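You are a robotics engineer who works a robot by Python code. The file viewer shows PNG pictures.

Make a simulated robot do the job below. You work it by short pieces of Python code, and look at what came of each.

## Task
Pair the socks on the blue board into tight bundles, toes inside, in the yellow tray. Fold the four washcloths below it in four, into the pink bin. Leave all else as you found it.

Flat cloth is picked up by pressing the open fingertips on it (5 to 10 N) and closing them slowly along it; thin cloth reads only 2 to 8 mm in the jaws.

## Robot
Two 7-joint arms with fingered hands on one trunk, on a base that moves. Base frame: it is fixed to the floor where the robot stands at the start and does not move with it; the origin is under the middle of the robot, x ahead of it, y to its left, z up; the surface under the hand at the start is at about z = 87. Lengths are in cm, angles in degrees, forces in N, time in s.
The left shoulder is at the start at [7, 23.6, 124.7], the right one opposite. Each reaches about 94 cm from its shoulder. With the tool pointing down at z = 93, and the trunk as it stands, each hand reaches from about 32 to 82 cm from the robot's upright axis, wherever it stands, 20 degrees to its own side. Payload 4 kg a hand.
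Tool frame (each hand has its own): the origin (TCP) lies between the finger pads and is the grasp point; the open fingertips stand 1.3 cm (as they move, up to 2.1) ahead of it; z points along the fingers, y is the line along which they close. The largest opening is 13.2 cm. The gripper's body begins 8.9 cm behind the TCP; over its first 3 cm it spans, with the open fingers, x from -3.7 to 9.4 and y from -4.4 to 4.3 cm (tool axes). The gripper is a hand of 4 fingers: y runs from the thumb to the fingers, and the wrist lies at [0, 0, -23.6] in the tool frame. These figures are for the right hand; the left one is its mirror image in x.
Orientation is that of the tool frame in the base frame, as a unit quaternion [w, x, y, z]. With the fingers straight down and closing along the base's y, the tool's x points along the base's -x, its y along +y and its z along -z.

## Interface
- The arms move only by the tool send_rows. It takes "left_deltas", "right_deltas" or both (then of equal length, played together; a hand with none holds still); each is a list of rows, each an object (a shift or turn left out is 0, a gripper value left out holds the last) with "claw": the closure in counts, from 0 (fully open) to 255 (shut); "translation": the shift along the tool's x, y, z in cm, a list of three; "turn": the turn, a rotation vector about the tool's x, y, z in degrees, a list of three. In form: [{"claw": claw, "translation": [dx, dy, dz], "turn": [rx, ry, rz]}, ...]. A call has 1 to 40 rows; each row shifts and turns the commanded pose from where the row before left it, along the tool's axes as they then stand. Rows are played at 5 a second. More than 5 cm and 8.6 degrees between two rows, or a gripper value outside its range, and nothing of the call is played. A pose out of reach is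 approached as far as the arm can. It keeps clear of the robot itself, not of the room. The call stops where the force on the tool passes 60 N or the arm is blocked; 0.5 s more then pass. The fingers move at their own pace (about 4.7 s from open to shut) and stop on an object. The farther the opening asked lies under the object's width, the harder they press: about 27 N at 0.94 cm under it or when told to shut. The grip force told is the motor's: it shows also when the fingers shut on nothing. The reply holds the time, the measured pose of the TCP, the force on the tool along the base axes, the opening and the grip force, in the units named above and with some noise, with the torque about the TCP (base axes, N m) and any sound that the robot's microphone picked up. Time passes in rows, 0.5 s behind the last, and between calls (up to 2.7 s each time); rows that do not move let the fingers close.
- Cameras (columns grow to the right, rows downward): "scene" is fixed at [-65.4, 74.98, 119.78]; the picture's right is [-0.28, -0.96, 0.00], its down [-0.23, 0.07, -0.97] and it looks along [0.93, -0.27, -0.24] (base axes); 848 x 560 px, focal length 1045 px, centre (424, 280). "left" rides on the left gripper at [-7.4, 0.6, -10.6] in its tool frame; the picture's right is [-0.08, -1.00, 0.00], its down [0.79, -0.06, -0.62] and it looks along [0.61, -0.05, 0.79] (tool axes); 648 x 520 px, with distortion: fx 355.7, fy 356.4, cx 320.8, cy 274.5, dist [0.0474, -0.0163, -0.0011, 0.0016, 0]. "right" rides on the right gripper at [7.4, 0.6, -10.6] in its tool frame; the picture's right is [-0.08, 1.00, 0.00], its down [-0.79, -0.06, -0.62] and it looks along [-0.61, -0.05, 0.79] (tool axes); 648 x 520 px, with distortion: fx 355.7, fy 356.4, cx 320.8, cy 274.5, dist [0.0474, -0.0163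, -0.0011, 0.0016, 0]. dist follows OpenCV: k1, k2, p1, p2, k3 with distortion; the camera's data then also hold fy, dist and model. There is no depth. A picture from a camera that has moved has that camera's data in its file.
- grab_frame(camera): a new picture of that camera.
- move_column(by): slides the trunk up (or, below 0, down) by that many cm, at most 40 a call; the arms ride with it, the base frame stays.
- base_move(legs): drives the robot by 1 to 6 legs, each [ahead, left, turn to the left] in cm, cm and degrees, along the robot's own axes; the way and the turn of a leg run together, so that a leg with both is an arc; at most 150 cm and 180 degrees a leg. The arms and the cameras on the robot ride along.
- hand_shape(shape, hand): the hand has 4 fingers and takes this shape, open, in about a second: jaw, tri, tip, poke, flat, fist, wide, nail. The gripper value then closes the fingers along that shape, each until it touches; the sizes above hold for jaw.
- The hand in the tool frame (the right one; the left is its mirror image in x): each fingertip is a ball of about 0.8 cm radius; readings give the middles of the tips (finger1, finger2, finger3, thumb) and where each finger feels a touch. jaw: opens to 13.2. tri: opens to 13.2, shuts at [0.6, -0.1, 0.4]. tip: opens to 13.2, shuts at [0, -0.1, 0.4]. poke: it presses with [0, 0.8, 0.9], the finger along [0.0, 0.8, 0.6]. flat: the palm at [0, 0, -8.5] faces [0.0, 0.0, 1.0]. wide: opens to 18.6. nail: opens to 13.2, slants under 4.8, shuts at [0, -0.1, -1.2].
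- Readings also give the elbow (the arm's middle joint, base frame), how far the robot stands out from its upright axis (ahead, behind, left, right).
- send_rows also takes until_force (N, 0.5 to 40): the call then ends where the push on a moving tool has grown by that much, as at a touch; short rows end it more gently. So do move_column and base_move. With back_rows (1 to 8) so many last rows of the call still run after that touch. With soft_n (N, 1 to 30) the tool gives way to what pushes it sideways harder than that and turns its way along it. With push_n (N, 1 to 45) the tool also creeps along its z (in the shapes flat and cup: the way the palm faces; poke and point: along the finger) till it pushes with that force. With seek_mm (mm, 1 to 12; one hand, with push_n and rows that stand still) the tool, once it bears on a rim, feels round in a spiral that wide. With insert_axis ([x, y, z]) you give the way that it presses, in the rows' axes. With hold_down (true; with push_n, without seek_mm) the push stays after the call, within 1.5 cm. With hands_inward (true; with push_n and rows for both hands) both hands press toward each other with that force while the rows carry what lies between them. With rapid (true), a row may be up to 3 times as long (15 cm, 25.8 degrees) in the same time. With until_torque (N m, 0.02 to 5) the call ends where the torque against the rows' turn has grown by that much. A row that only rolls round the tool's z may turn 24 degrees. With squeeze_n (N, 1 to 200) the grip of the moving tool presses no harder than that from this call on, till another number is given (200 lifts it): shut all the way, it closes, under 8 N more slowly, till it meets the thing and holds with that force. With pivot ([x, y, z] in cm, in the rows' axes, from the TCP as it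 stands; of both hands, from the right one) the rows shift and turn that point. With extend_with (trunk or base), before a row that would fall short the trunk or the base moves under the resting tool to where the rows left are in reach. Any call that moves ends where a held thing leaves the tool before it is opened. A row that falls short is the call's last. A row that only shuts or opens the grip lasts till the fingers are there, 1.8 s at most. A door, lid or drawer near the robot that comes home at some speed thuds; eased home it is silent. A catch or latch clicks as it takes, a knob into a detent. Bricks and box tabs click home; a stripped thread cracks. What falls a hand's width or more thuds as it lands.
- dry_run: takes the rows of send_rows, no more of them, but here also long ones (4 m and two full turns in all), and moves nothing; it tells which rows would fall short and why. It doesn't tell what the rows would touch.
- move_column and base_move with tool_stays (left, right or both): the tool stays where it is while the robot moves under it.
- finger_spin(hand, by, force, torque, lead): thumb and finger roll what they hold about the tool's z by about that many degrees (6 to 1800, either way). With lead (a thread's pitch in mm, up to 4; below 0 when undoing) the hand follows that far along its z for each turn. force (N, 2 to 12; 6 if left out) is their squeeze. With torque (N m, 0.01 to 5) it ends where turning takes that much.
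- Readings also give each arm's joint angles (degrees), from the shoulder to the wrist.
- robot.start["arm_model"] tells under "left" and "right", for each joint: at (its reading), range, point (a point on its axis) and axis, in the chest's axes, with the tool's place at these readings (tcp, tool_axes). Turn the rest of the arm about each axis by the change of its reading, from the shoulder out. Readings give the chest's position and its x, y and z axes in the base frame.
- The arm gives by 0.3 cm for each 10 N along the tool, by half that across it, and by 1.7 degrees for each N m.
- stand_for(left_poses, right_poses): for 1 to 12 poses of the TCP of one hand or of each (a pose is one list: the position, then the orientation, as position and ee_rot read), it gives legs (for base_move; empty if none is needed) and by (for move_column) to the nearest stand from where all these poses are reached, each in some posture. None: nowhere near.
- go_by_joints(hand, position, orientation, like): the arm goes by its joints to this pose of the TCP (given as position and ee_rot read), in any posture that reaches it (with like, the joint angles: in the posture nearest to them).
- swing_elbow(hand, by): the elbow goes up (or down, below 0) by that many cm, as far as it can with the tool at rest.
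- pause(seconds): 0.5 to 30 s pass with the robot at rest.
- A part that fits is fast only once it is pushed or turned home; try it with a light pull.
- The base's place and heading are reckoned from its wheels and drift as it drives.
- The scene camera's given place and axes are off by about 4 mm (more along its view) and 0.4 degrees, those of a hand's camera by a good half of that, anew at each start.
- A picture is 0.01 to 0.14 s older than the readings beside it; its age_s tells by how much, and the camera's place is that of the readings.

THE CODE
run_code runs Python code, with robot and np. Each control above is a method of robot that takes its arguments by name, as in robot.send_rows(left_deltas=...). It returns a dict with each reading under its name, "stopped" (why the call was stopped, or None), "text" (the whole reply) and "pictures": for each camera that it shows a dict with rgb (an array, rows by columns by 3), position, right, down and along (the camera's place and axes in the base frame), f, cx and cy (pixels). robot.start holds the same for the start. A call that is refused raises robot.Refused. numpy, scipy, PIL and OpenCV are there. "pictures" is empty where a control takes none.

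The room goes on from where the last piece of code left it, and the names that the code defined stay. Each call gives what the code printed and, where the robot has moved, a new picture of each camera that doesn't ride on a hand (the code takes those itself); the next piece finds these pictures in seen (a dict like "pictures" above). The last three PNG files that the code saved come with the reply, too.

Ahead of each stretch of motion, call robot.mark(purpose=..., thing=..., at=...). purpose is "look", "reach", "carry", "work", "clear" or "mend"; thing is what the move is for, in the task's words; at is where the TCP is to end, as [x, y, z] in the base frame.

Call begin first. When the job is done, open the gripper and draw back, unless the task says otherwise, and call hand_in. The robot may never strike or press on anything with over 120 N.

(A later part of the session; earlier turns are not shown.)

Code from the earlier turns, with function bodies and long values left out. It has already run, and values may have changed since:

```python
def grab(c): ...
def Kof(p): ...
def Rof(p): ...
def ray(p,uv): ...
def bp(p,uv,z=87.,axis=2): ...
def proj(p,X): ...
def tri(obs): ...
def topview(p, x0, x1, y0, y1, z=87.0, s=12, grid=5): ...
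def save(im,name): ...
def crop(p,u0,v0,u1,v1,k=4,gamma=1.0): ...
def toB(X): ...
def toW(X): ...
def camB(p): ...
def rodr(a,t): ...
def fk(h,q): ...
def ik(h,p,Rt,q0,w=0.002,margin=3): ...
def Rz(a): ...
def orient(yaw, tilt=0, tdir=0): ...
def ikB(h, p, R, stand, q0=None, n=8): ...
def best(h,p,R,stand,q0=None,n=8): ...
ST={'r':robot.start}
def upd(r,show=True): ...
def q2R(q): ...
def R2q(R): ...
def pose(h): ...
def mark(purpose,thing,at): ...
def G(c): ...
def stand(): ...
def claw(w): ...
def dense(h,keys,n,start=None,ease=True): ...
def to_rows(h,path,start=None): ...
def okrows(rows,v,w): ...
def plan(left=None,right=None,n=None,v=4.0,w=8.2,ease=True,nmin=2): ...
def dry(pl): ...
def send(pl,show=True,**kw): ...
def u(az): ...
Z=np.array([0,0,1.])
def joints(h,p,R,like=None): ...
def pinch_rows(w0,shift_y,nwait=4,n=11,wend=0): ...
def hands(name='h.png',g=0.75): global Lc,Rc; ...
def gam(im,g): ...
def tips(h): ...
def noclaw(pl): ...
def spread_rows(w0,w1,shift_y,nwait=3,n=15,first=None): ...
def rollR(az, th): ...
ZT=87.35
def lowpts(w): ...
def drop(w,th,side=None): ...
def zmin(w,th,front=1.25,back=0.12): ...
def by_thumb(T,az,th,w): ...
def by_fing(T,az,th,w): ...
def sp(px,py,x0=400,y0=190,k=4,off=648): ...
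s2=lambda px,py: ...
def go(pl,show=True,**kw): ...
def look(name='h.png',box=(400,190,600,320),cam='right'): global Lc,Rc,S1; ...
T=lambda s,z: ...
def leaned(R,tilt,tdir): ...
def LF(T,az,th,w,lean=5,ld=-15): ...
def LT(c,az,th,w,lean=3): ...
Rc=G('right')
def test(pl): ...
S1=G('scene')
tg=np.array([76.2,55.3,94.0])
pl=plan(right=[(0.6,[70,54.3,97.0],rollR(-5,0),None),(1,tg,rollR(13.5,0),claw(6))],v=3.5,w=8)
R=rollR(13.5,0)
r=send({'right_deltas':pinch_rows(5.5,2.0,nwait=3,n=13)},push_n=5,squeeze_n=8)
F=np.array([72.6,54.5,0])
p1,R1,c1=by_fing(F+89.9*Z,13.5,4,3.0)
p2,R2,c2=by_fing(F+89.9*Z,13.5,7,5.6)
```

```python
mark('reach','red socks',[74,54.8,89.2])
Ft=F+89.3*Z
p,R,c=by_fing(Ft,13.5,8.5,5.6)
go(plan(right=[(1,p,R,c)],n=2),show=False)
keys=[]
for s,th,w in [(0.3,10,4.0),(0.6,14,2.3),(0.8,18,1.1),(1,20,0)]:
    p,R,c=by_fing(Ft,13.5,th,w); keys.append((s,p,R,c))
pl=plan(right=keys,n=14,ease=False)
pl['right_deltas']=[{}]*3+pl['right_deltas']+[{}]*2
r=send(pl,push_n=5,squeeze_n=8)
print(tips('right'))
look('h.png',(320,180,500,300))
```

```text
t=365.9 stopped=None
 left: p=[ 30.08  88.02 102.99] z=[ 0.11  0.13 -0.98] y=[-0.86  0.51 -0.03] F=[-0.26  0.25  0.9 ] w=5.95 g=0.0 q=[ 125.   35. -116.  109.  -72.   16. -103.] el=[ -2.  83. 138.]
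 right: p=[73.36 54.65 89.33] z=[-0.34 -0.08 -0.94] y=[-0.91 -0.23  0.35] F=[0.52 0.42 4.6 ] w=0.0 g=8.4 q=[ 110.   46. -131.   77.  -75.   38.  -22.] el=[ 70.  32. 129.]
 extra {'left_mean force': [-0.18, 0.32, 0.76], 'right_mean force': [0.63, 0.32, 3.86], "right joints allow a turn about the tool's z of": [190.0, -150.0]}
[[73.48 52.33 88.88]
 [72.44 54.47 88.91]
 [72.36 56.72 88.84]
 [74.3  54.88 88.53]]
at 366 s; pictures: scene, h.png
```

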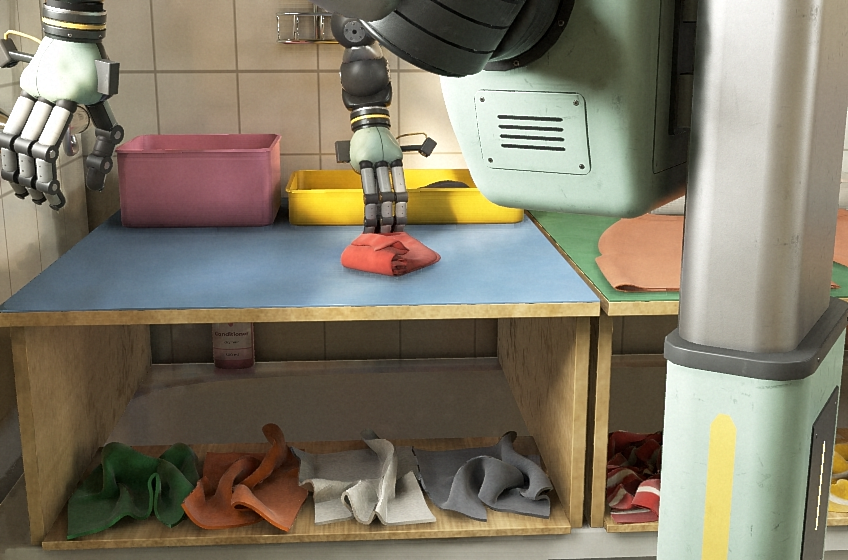

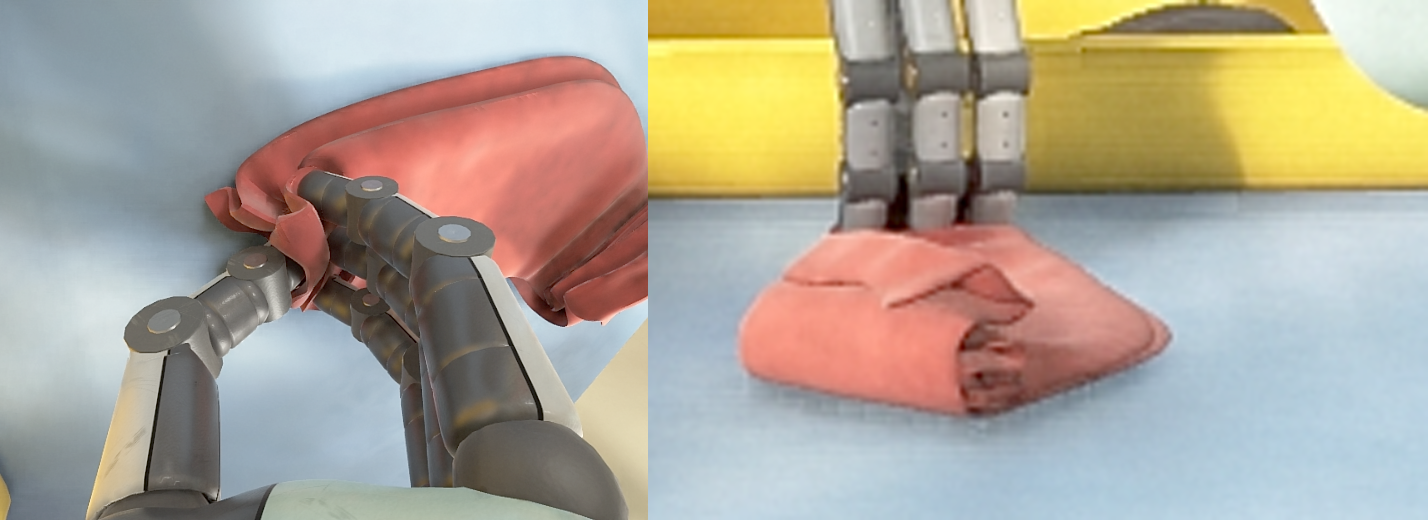

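```python
mark('work','red socks',[49.5,61.5,92.5])
pl=plan(right=[(0.25,[72,54.8,92.8],rollR(10,14),None),(0.62,[67,55.4,97.6],rollR(0,4),None),(1,[60,56.4,99.8],rollR(-15,-8),None)],v=2.2,w=6)
go(pl)
look('h.png',(320,160,500,300))
```

```text
t=369.4 stopped=None
 left: p=[ 30.13  88.02 102.97] z=[ 0.11  0.13 -0.98] y=[-0.86  0.51 -0.03] F=[-0.1  -0.02  0.4 ] w=5.95 g=0.0 q=[ 125.   35. -116.  109.  -72.   16. -103.] el=[ -2.  83. 138.]
 right: p=[59.97 56.48 99.59] z=[ 0.13 -0.04 -0.99] y=[-0.96  0.26 -0.14] F=[ 0.18 -1.8  -0.8 ] w=0.0 g=8.3 q=[ 132.   40. -126.  123.  -74.   17.   55.] el=[ 66.  32. 139.]
 extra {"right joints allow a turn about the tool's z of": [110.0, -230.0]}
at 369 s; pictures: scene, h.png
```

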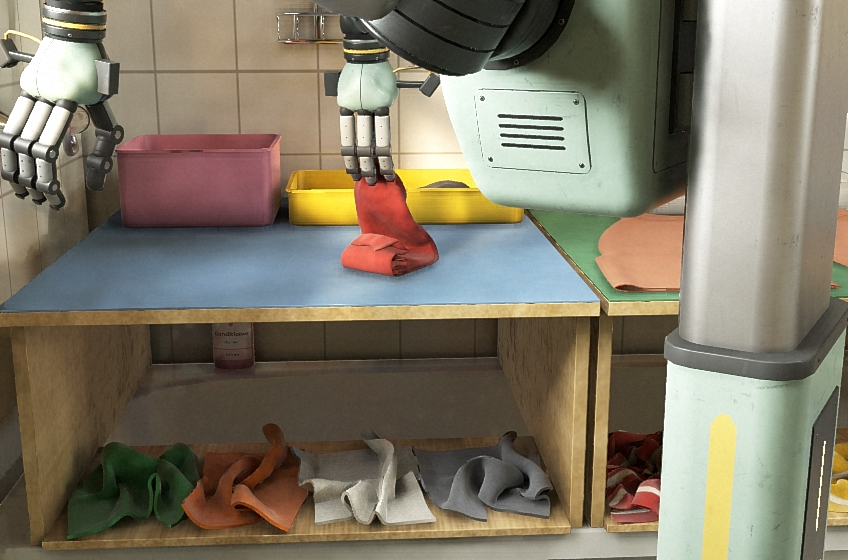

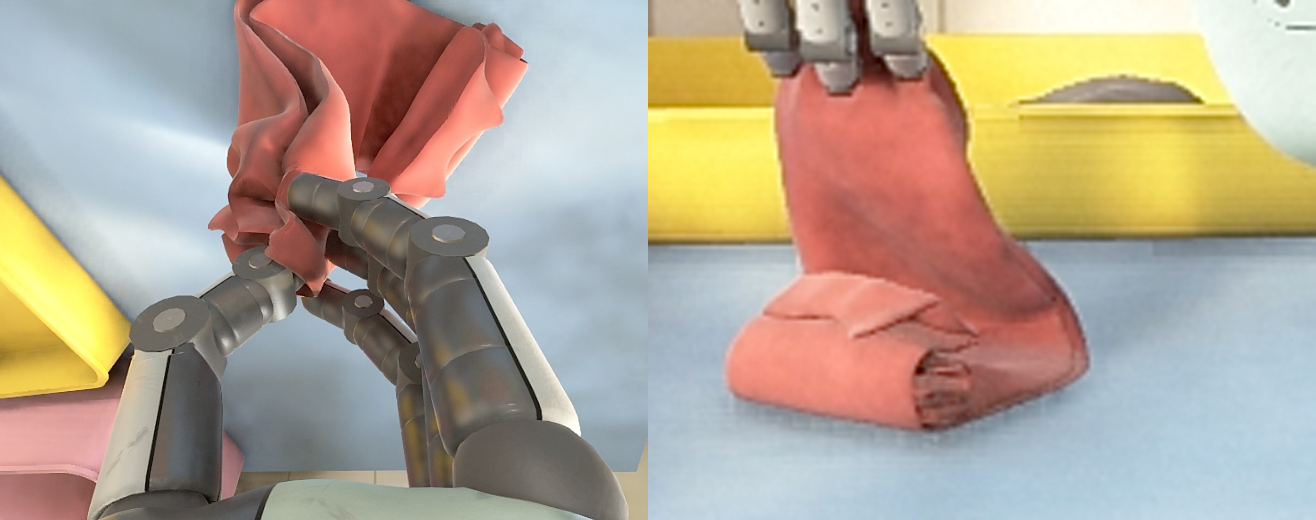

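```python
pl=plan(right=[(0.45,[53.6,58.4,97.8],rollR(-36,-18),None),(0.8,[50.3,60.4,94.3],rollR(-46,-27),None),(1,[49.3,61.0,92.2],rollR(-48,-30),None)],v=2.0,w=6)
go(pl)
look('h.png',(300,180,480,300))
```

```text
t=373.0 stopped=None
 left: p=[ 30.05  88.12 102.94] z=[ 0.11  0.13 -0.98] y=[-0.86  0.51 -0.03] F=[-0.08  0.39  0.8 ] w=5.95 g=0.0 q=[ 125.   35. -116.  109.  -72.   16. -103.] el=[ -2.  83. 138.]
 right: p=[49.49 60.99 92.06] z=[ 0.34 -0.37 -0.86] y=[-0.57  0.65 -0.5 ] F=[ 0.29 -1.37 -1.3 ] w=0.0 g=8.2 q=[ 120.   -2. -131.  105.  -74.   30.  104.] el=[ 51.  53. 137.]
 extra {"right joints allow a turn about the tool's z of": [70.0, -280.0]}
at 373 s; pictures: scene, h.png
```

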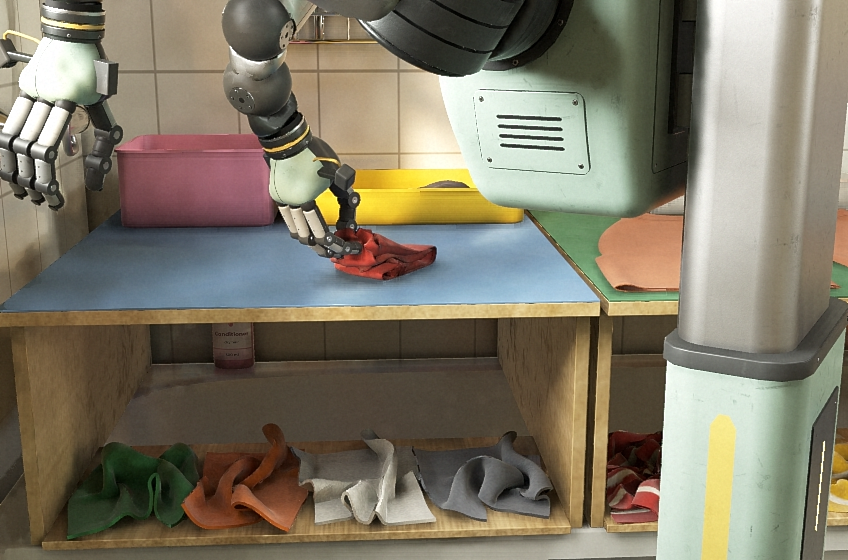

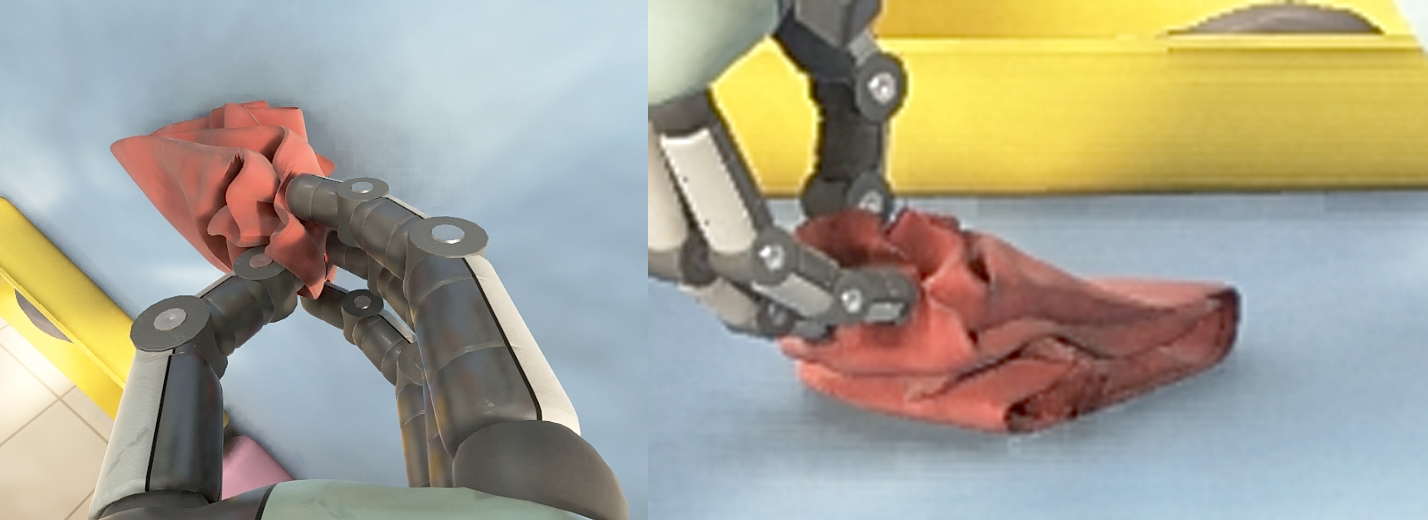

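```python
save(crop(Rc,90,70,390,320,4,0.7),'a.png'); save(crop(S1,310,210,450,295,8,0.6),'c.png')
for nm,a,c in [('heel fold',(111,146),(437,248)),('roll back right',(304,110),(384.5,274))]:
    print(nm,tri([(Rc,a),(S1,c)]))
save(topview(Rc,42,66,43,68,89.3,30),'t.png'); print(Rc['position'])
```

```text
heel fold (array([58.93, 48.26, 89.52]), [0.32062237391899234, 0.320622373918999])
roll back right (array([48.35, 56.03, 88.66]), [0.47873463669582306, 0.47873463669585364])
[ 40.09  60.31 100.92]
at 373 s; pictures: a.png, c.png, t.png
```

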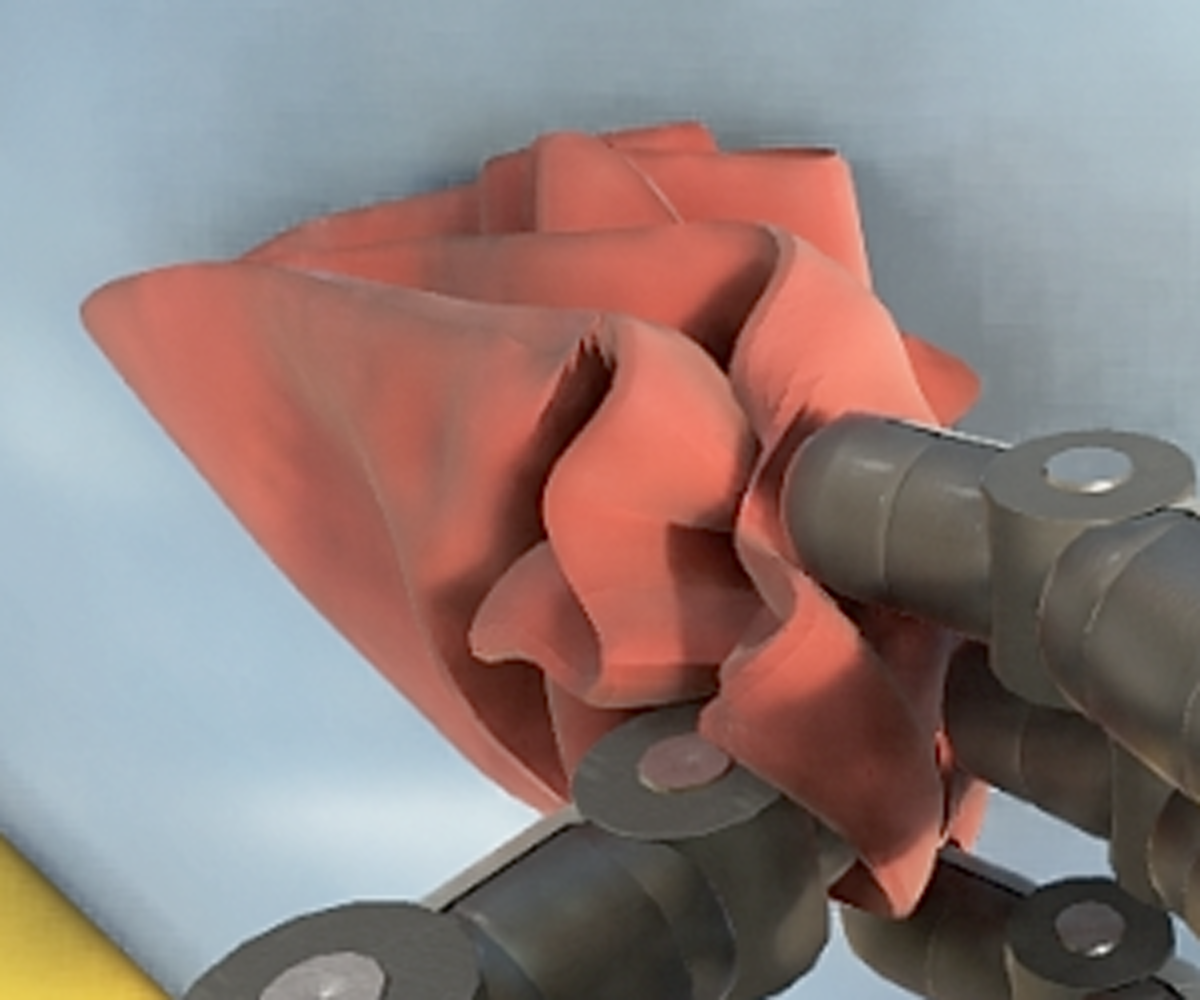

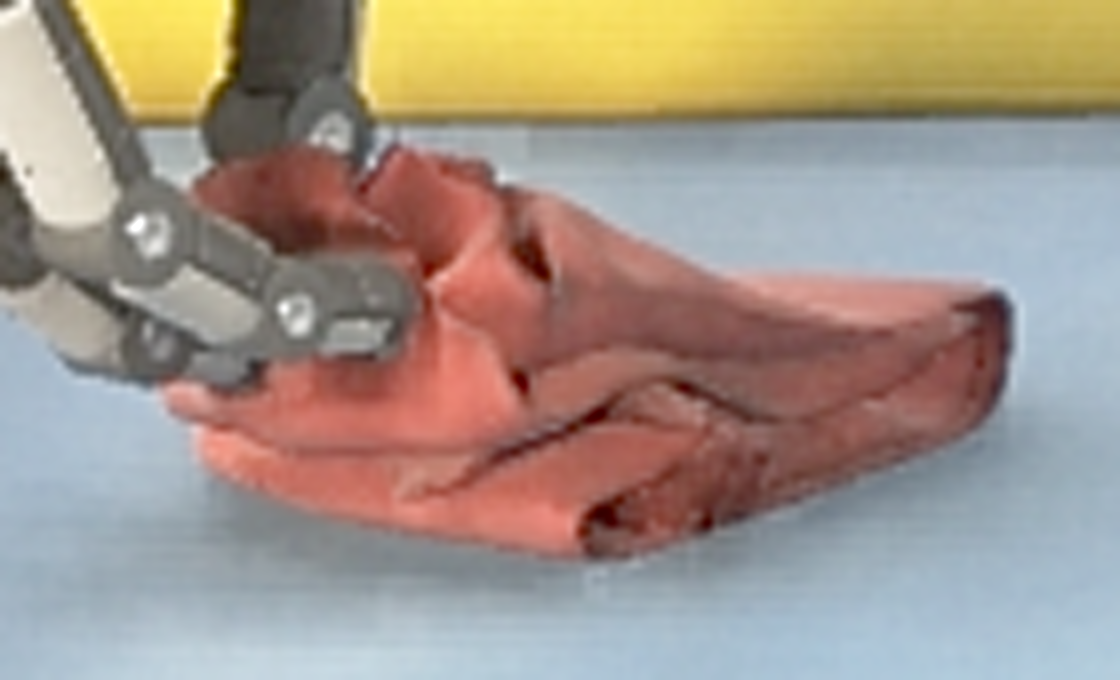

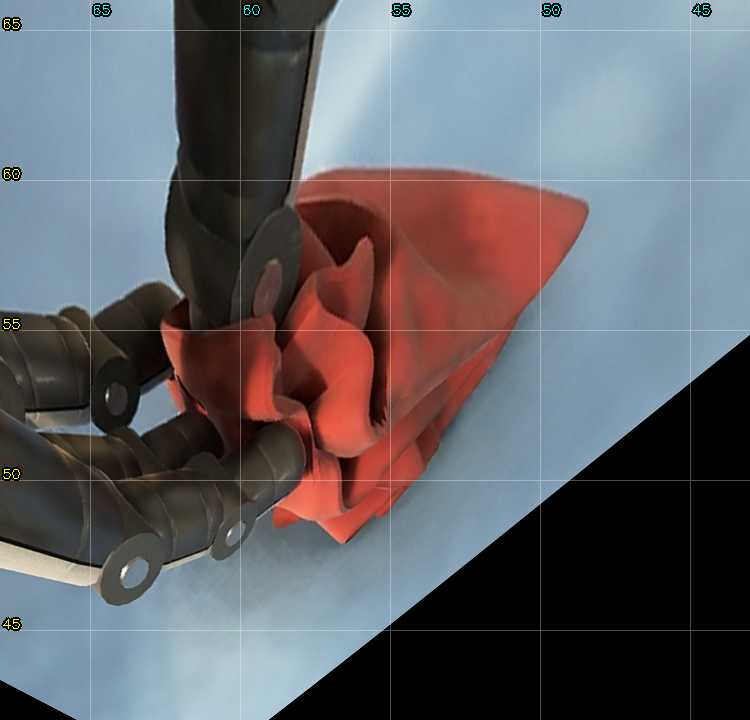

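```python
T=tips('right')[3].copy(); print(T, zmin(2.5,-24), zmin(5,-12))
bk=u(132)
k=[]
for s,db,dz,th,w in [(0.3,0.3,-0.1,-24,2.2),(0.55,2.6,-1.6,-12,3.8),(0.75,5.2,-1.7,-5,5.0)]:
    p,R,c=by_thumb(T+db*bk+dz*Z,-48,th,w); k.append((s,p,R,c)); print(p,zmin(w,th))
k.append((1,np.array([46.5,63.5,98.5]),rollR(-40,0),claw(8)))
mark('clear','red socks',k[-1][1])
pl=plan(right=k,v=2.5,w=6,nmin=20)
go(pl,squeeze_n=12)
look('h.png',(300,180,480,300))
save(topview(Rc,40,66,43,70,89.3,30),'t.png'); print(Rc['position'])
```

```text
[50.08 60.34 92.21] 89.5605828471267 89.4451823800655
[48.58 62.02 91.57] 89.49957235066532
[46.47 64.36 90.32] 89.32043536557485
[44.32 66.75 90.51] 89.40252888408548
t=378.1 stopped=None
 left: p=[ 30.09  88.12 102.93] z=[ 0.11  0.13 -0.99] y=[-0.86  0.51 -0.03] F=[-0.31  0.03  0.7 ] w=5.95 g=0.1 q=[ 125.   35. -116.  109.  -72.   16. -104.] el=[ -2.  83. 138.]
 right: p=[46.49 63.49 98.51] z=[ 0.  0. -1.] y=[-0.77  0.64 -0.  ] F=[ 0.19 -0.88 -0.9 ] w=7.78 g=0.1 q=[ 129.   23. -121.  121.  -60.   23.   99.] el=[ 61.  41. 141.]
 extra {"right joints allow a turn about the tool's z of": [70.0, -280.0]}
[ 41.31  58.13 109.08]
at 378 s; pictures: scene, h.png, t.png
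```

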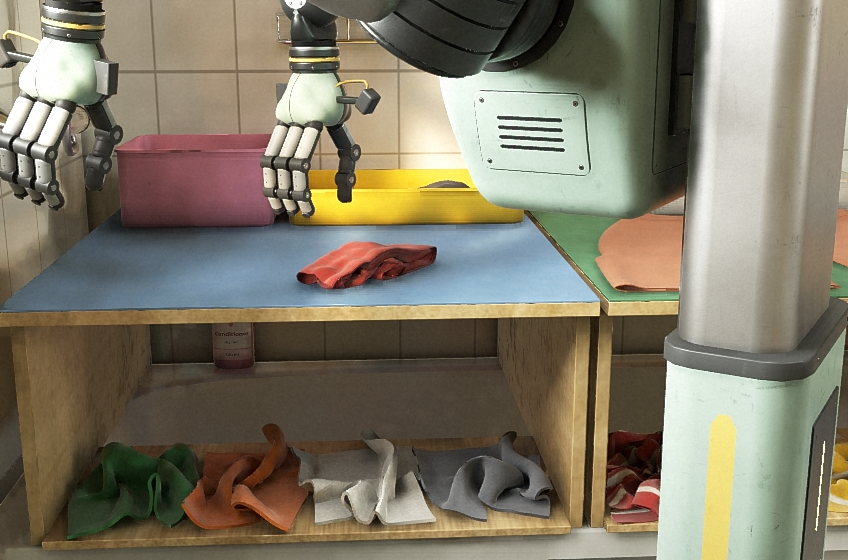

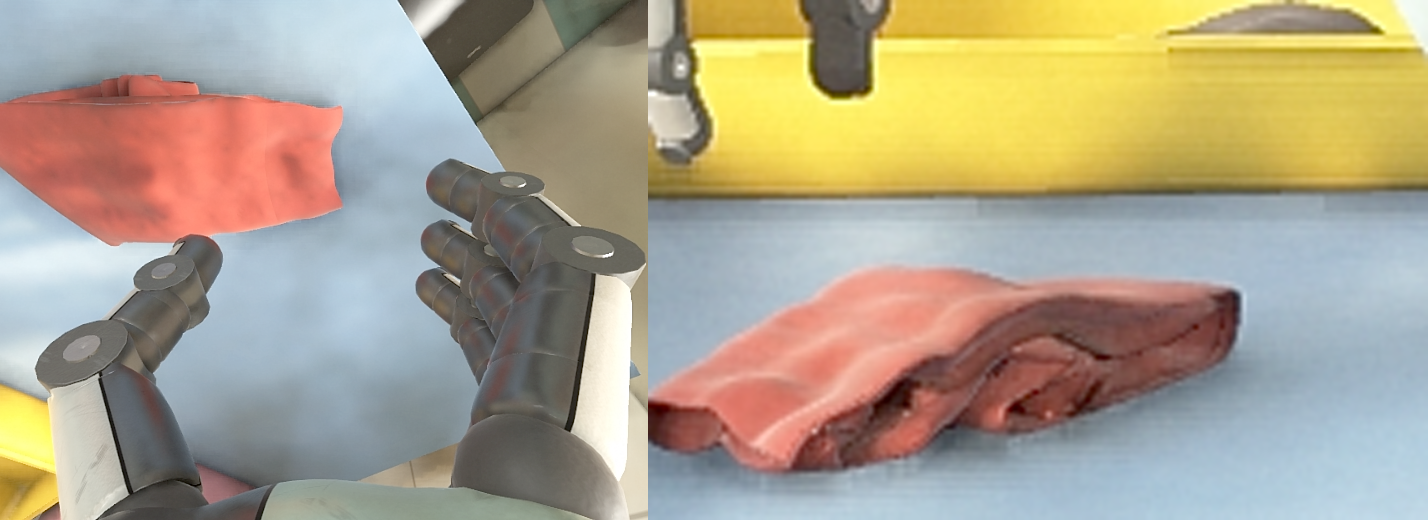

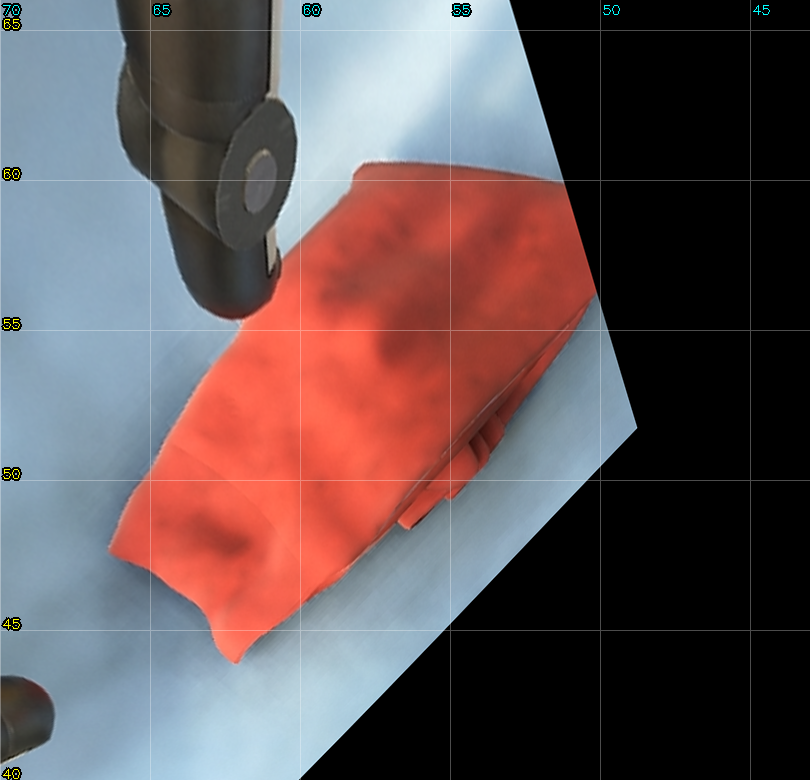

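```python
dd=u(-40); ss=u(50)
C=6.5*dd+78.0*ss
mark('work','red socks',C+89*Z)
R=rollR(-37,3)
go(plan(right=[(0.65,C+94.5*Z,R,claw(12.6)),(1,C+89.3*Z,R,claw(12.7))],v=2.2,nmin=12),show=False,squeeze_n=10)
print(tips('right'))
look('h.png',(290,180,470,300))
```

```text
[[47.82 58.12 89.21]
 [49.3  59.94 89.24]
 [50.63 61.73 89.2 ]
 [60.84 51.14 88.64]]
at 382 s; pictures: scene, h.png
```

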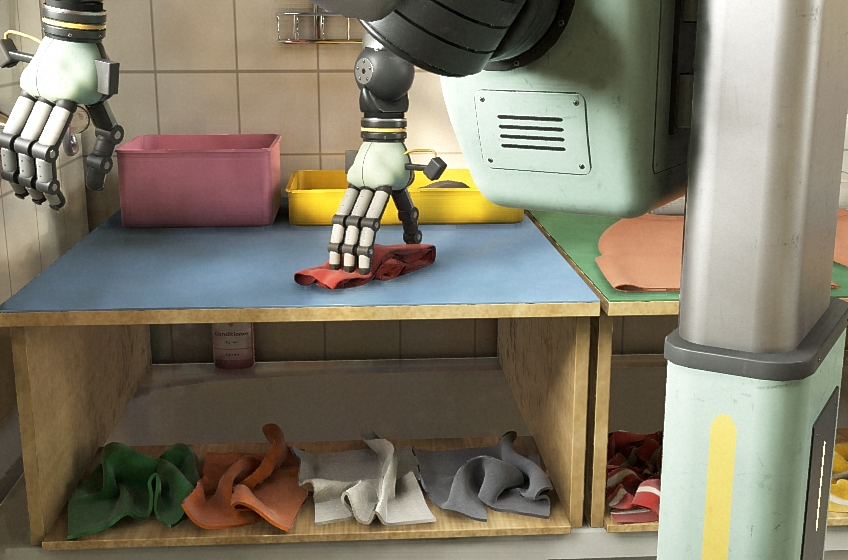

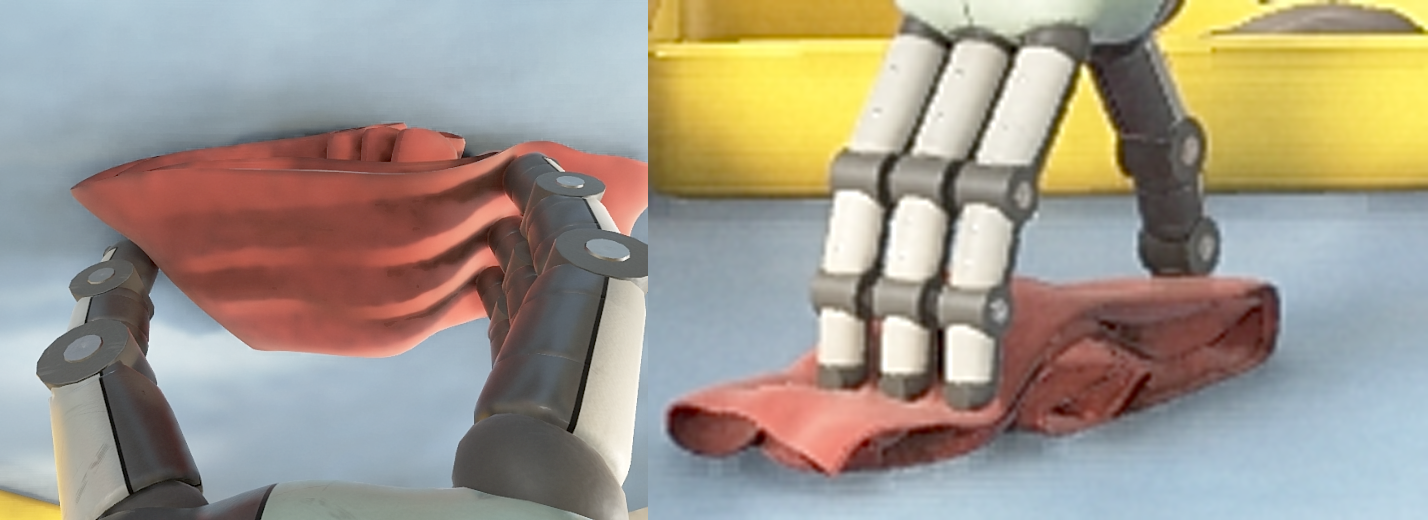

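```python
r=send({'right_deltas':pinch_rows(12.7,2.8,nwait=3,n=22,wend=3.2)},push_n=2.5,squeeze_n=10)
print(tips('right'))
look('h.png',(290,180,470,300))
```

```text
t=390.8 stopped=None
 left: p=[ 30.1   88.04 102.98] z=[ 0.11  0.13 -0.98] y=[-0.86  0.51 -0.03] F=[-0.34  0.13  0.7 ] w=5.95 g=0.1 q=[ 125.   35. -116.  109.  -72.   16. -104.] el=[ -2.  83. 138.]
 right: p=[52.64 57.34 88.83] z=[-0.05  0.03 -1.  ] y=[-0.79  0.61  0.06] F=[ 0.31 -0.96  5.2 ] w=2.91 g=1.3 q=[ 114.   42. -124.  126.  -62.    5.   83.] el=[ 69.  35. 132.]
 extra {'left_mean force': [-0.14, 0.26, 0.81], 'right_mean force': [-0.26, -0.64, 3.37], "right joints allow a turn about the tool's z of": [90.0, -260.0]}
[[49.46 56.95 88.44]
 [50.76 58.77 88.46]
 [52.2  60.49 88.53]
 [54.32 56.09 88.39]]
at 391 s; pictures: scene, h.png
```

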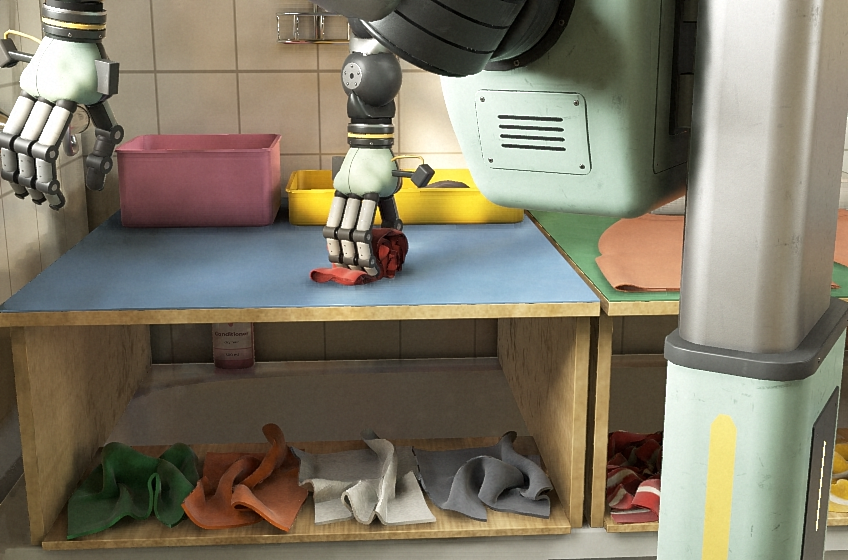

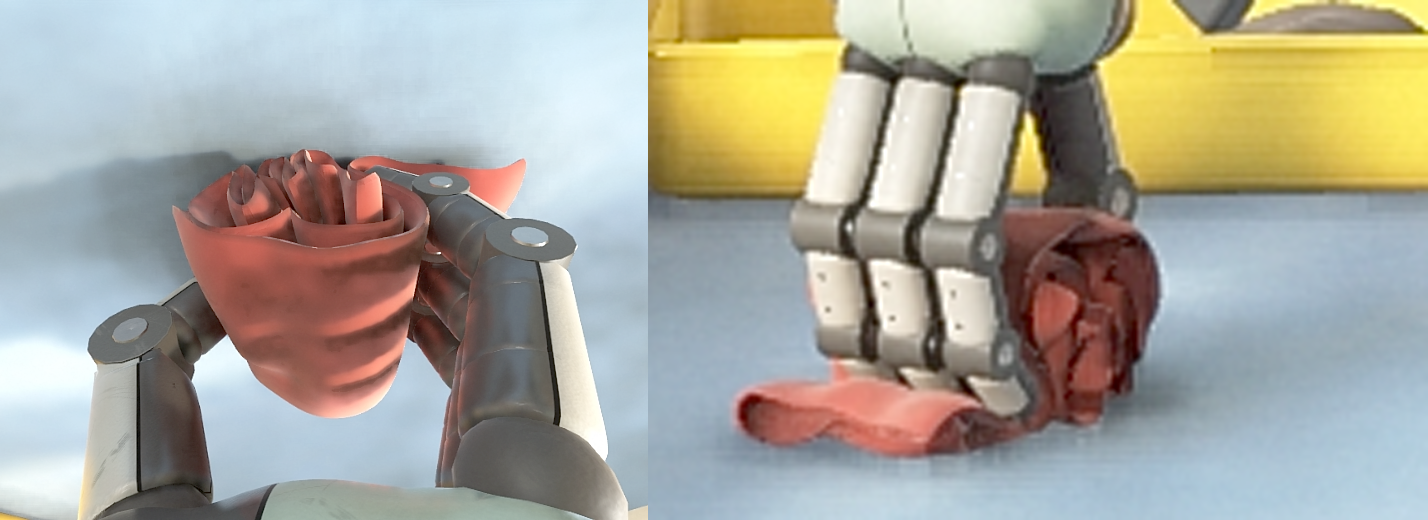

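```python
p0,R0=pose('right')
mark('carry','red socks',[95,59,90.5])
go(plan(right=[(1,p0+0.15*Z,R0,claw(1.8))],n=4),show=False,squeeze_n=8)
print(ST['r']['right_gripper_width'],ST['r']['right_grasp_force'])
pl=plan(right=[(0.3,[54,57.3,96.5],rollR(-42,0),None),(1,[76,56.5,102],rollR(-85,-3),None)],v=3.2,w=7)
go(pl)
look('h.png',(290,130,470,250))
```

```text
2.67 8.0
t=396.1 stopped=None
 left: p=[ 30.15  88.   103.  ] z=[ 0.11  0.13 -0.98] y=[-0.86  0.51 -0.03] F=[-0.36  0.23  0.9 ] w=5.95 g=0.0 q=[ 125.   35. -116.  109.  -72.   16. -103.] el=[ -2.  83. 138.]
 right: p=[ 76.1   56.52 102.05] z=[ 0.01 -0.05 -1.  ] y=[-0.09  0.99 -0.05] F=[ 0.21 -0.98 -1.  ] w=1.77 g=1.3 q=[ 130.   44. -134.   90.  -79.   27.   86.] el=[ 67.  30. 137.]
 extra {"right joints allow a turn about the tool's z of": [80.0, -260.0]}
at 396 s; pictures: scene, h.png
```

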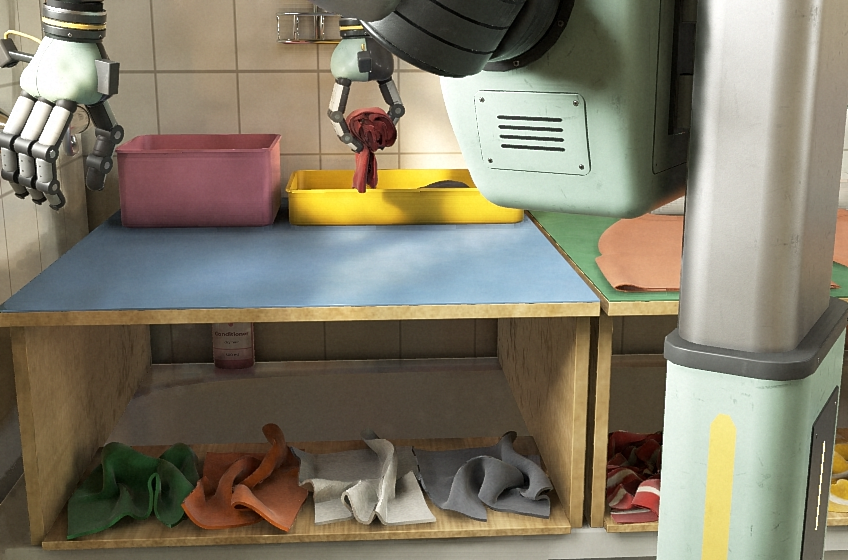

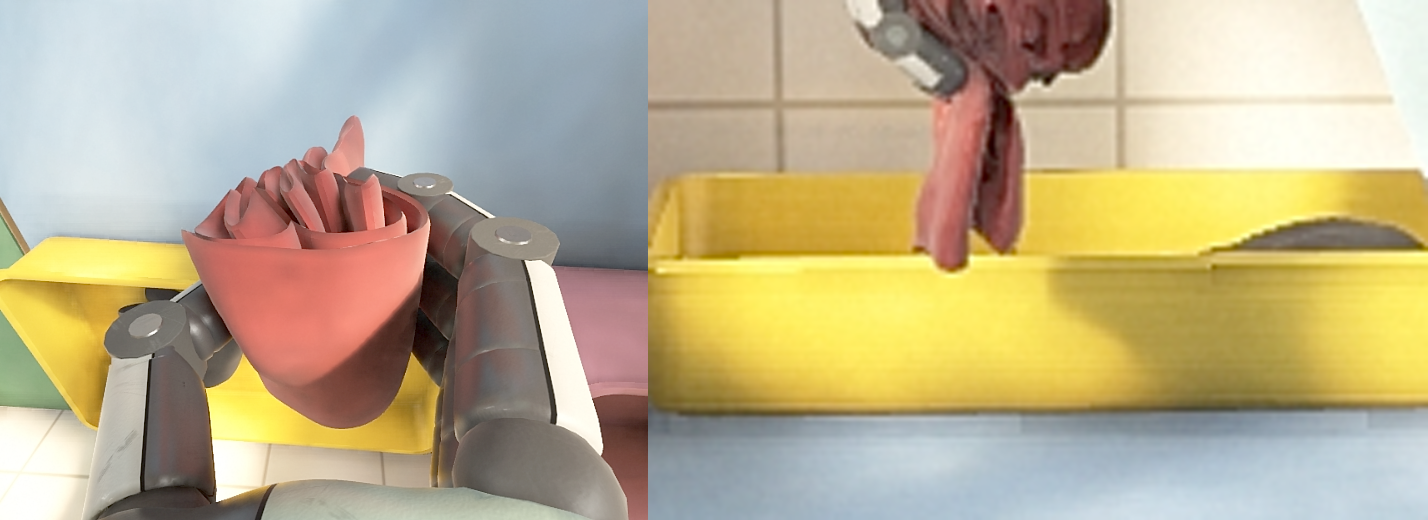

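```python
print(ZT, zmin(1.8,40), zmin(1.8,20))
az=-98
zf=zmin(1.8,40)+0.35-0.3
pl=plan(right=[(0.35,[91.5,54.2,102.3],rollR(az,0),None),(0.55,[94.3,53.6,96.0],rollR(az,0),None),(0.68,[94.6,55.6,93.2],rollR(az,6),None),(0.85,[95,58.8,91.2],rollR(az,24),None),(1,[95.2,60.6,zf],rollR(az,40),None)],v=2.6,w=6)
go(pl)
print(tips('right'))
look('h.png',(290,130,470,250))
```

```text
87.35 90.78683103037146 90.29754404422197
t=402.8 stopped=None
 left: p=[ 30.17  87.96 103.  ] z=[ 0.11  0.13 -0.98] y=[-0.86  0.51 -0.03] F=[-0.06  0.29  0.7 ] w=5.95 g=0.1 q=[ 125.   35. -116.  109.  -72.   16. -104.] el=[ -2.  83. 138.]
 right: p=[95.22 60.61 90.81] z=[ 0.09  0.64 -0.76] y=[0.11 0.76 0.64] F=[-1.09 -2.07  0.2 ] w=1.61 g=0.3 q=[  94.   67. -110.   68.  -36.   22.   75.] el=[ 71.  21. 122.]
 extra {"right joints allow a turn about the tool's z of": [110.0, -260.0]}
[[93.19 62.55 91.52]
 [95.47 62.37 91.46]
 [97.7  61.94 91.62]
 [95.08 59.63 89.51]]
at 403 s; pictures: scene, h.png
```

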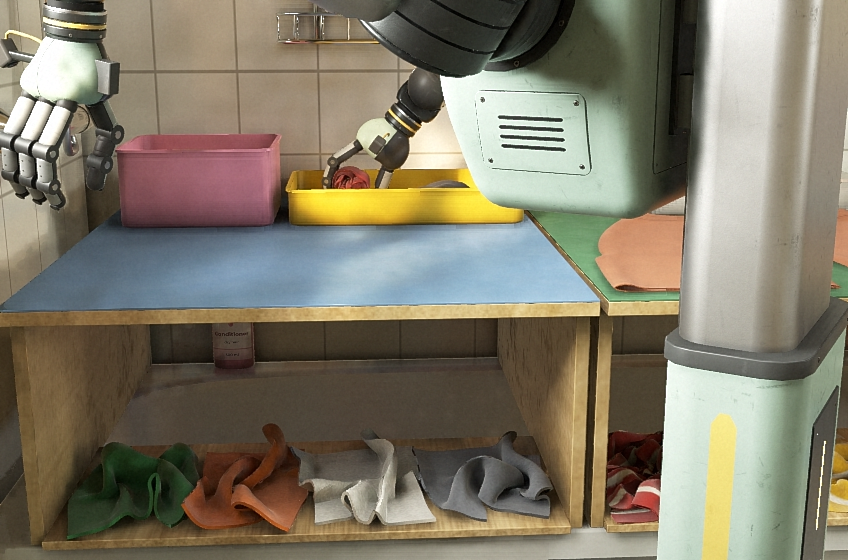

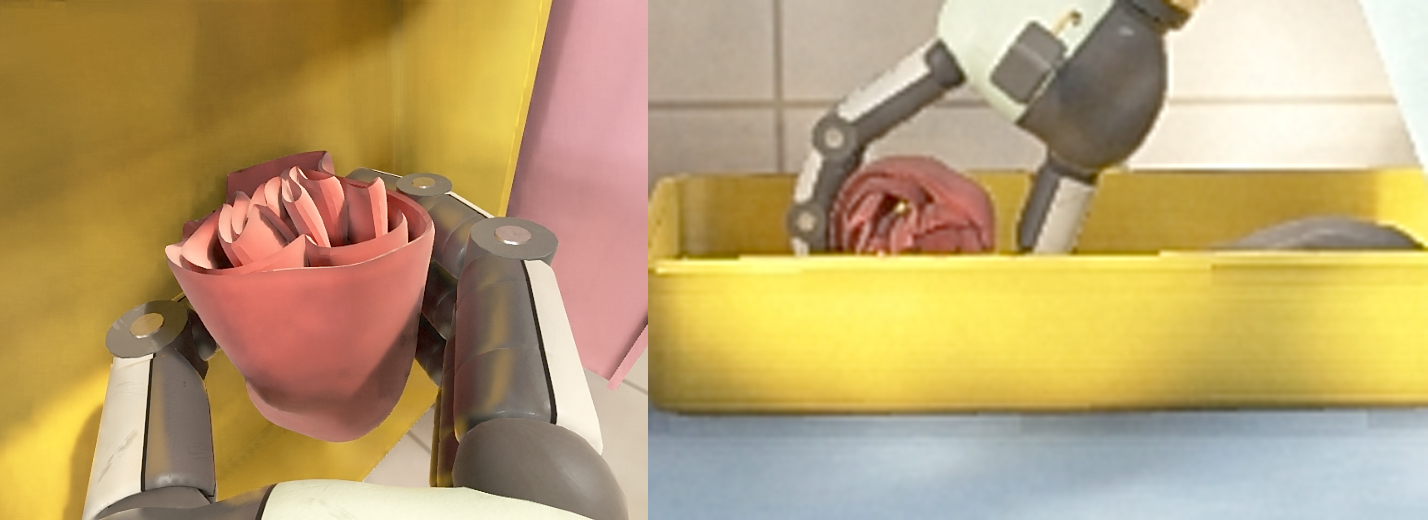

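```python
Ft=tips('right')[1].copy()
k=[]
for s,db,dz,th,w in [(0.25,0,-0.2,27,3.2),(0.5,0,-0.5,16,5.2),(0.72,0.6,-0.3,11,7.6)]:
    p,R,c=by_fing(Ft-db*u(az)+dz*Z,az,th,w); p[2]=max(p[2],zmin(w,th)+0.1); k.append((s,p,R,c)); print(p,zmin(w,th),p+R@[0,-(w/2+.9),.3])
k.append((0.85,k[-1][1]+3*Z,rollR(az,8),claw(8.5)))
k.append((1,np.array([93,58.3,101]),rollR(az,5),claw(8.5)))
mark('clear','red socks',k[-1][1])
go(plan(right=k,v=3,w=6,nmin=24),squeeze_n=12)
look('h.png',(290,130,490,250))
save(topview(Rc,84,108,34,72,90.5,22),'t.png'); print(Rc['position'])
```

```text
[95.14 60.03 90.9 ] 90.80227820660537 [94.85 57.96 89.5 ]
[95.   59.   90.75] 90.65310925414099 [94.54 55.75 89.5 ]
[94.91 58.4  90.77] 90.59129043330405 [94.28 53.88 89.58]
t=409.1 stopped=None
 left: p=[ 30.15  87.98 102.99] z=[ 0.11  0.13 -0.98] y=[-0.86  0.51 -0.03] F=[-0.08  0.39  0.7 ] w=5.95 g=0.1 q=[ 125.   35. -116.  109.  -72.   16. -103.] el=[ -2.  83. 138.]
 right: p=[ 92.86  58.41 101.01] z=[ 0.01  0.09 -1.  ] y=[0.14 0.99 0.09] F=[ 0.2  -1.39  0.5 ] w=8.28 g=0.1 q=[ 113.   33. -141.   37.  -77.   43.   65.] el=[ 67.  39. 131.]
 extra {"right joints allow a turn about the tool's z of": [110.0, -240.0]}
[ 85.59  58.99 111.63]
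at 409 s; pictures: scene, h.png, t.png
```

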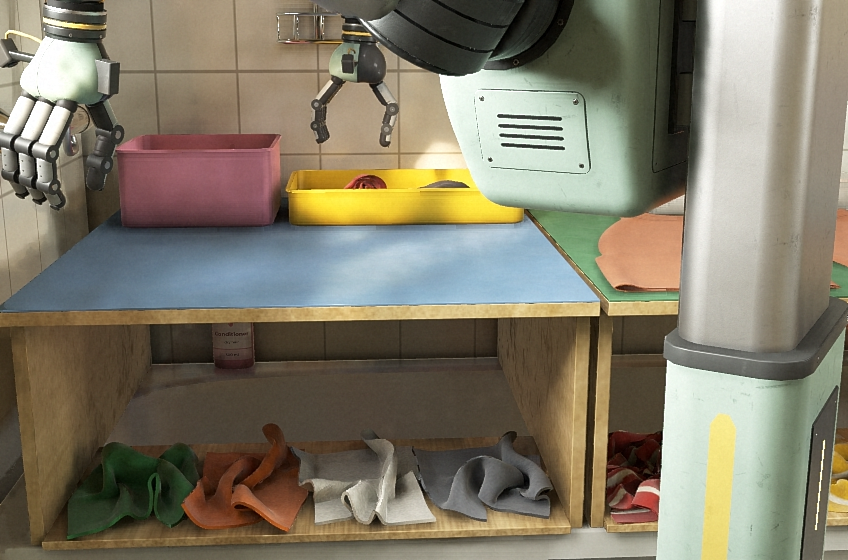

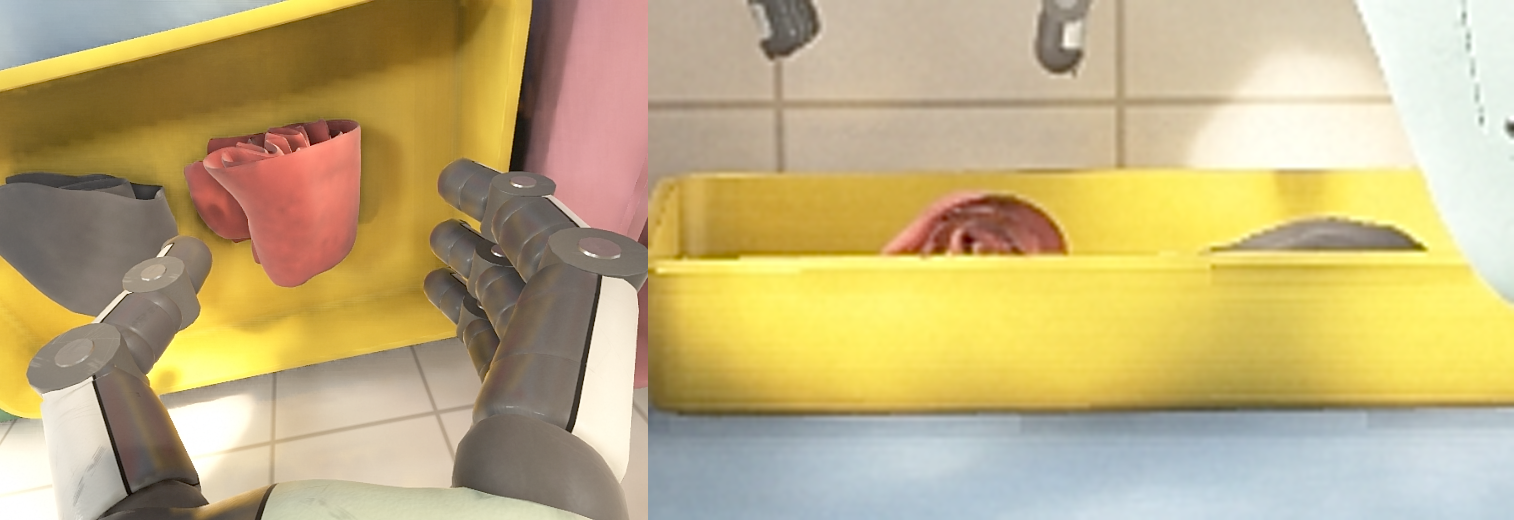

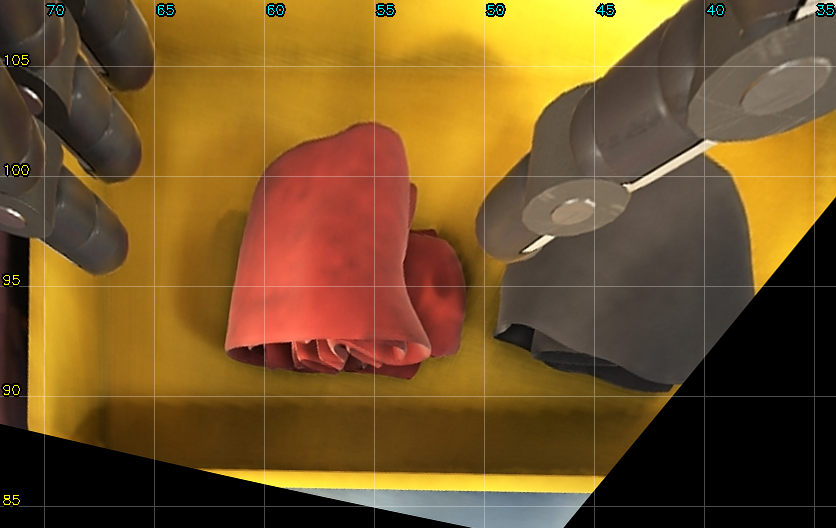

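```python
az=-95
R=rollR(az,-1)
C=np.array([95.0,57.4,0])
mark('work','red socks',C+89.4*Z)
go(plan(right=[(0.55,C+95*Z,R,claw(11)),(1,C+89.7*Z,R,claw(11))],v=2.2,nmin=9),show=False,squeeze_n=10)
print(tips('right'),ST['r']['right_wrist_force'])
look('h0.png',(290,130,490,250))
r=send({'right_deltas':pinch_rows(11,1.2,nwait=3,n=17,wend=3.2)},push_n=2.5,squeeze_n=10)
print(tips('right'))
look('h.png',(290,130,490,250))
```

```text
NOT SENT: right hand would fall short: row 3, 4 (row 3: joint 3 at its end (1 is at the shoulder); short by 1.4 cm and 2.0 degrees; another posture of the arm reaches the last pose; with extend_with the robot looks for a place from which the rows are in reach)
right fingertips at the last pose, as now bent (base frame): [[104.2, 41.5, 89.1], [106.4, 40.9, 89.1], [108.6, 40.2, 89.0], [103.4, 31.1, 89.4]]
Traceback (most recent call last):
  File "code96", line 5, in <module>
    go(plan(right=[(0.55,C+95*Z,R,claw(11)),(1,C+89.7*Z,R,claw(11))],v=2.2,nmin=9),show=False,squeeze_n=10)
    ~~^^^^^^^^^^^^^^^^^^^^^^^^^^^^^^^^^^^^^^^^^^^^^^^^^^^^^^^^^^^^^^^^^^^^^^^^^^^^^^^^^^^^^^^^^^^^^^^^^^^^^
  File "code44", line 5, in go
    print('NOT SENT:',d['text']); raise SystemExit
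                                  ^^^^^^^^^^^^^^^^
SystemExit
at 409 s; pictures: scene
```

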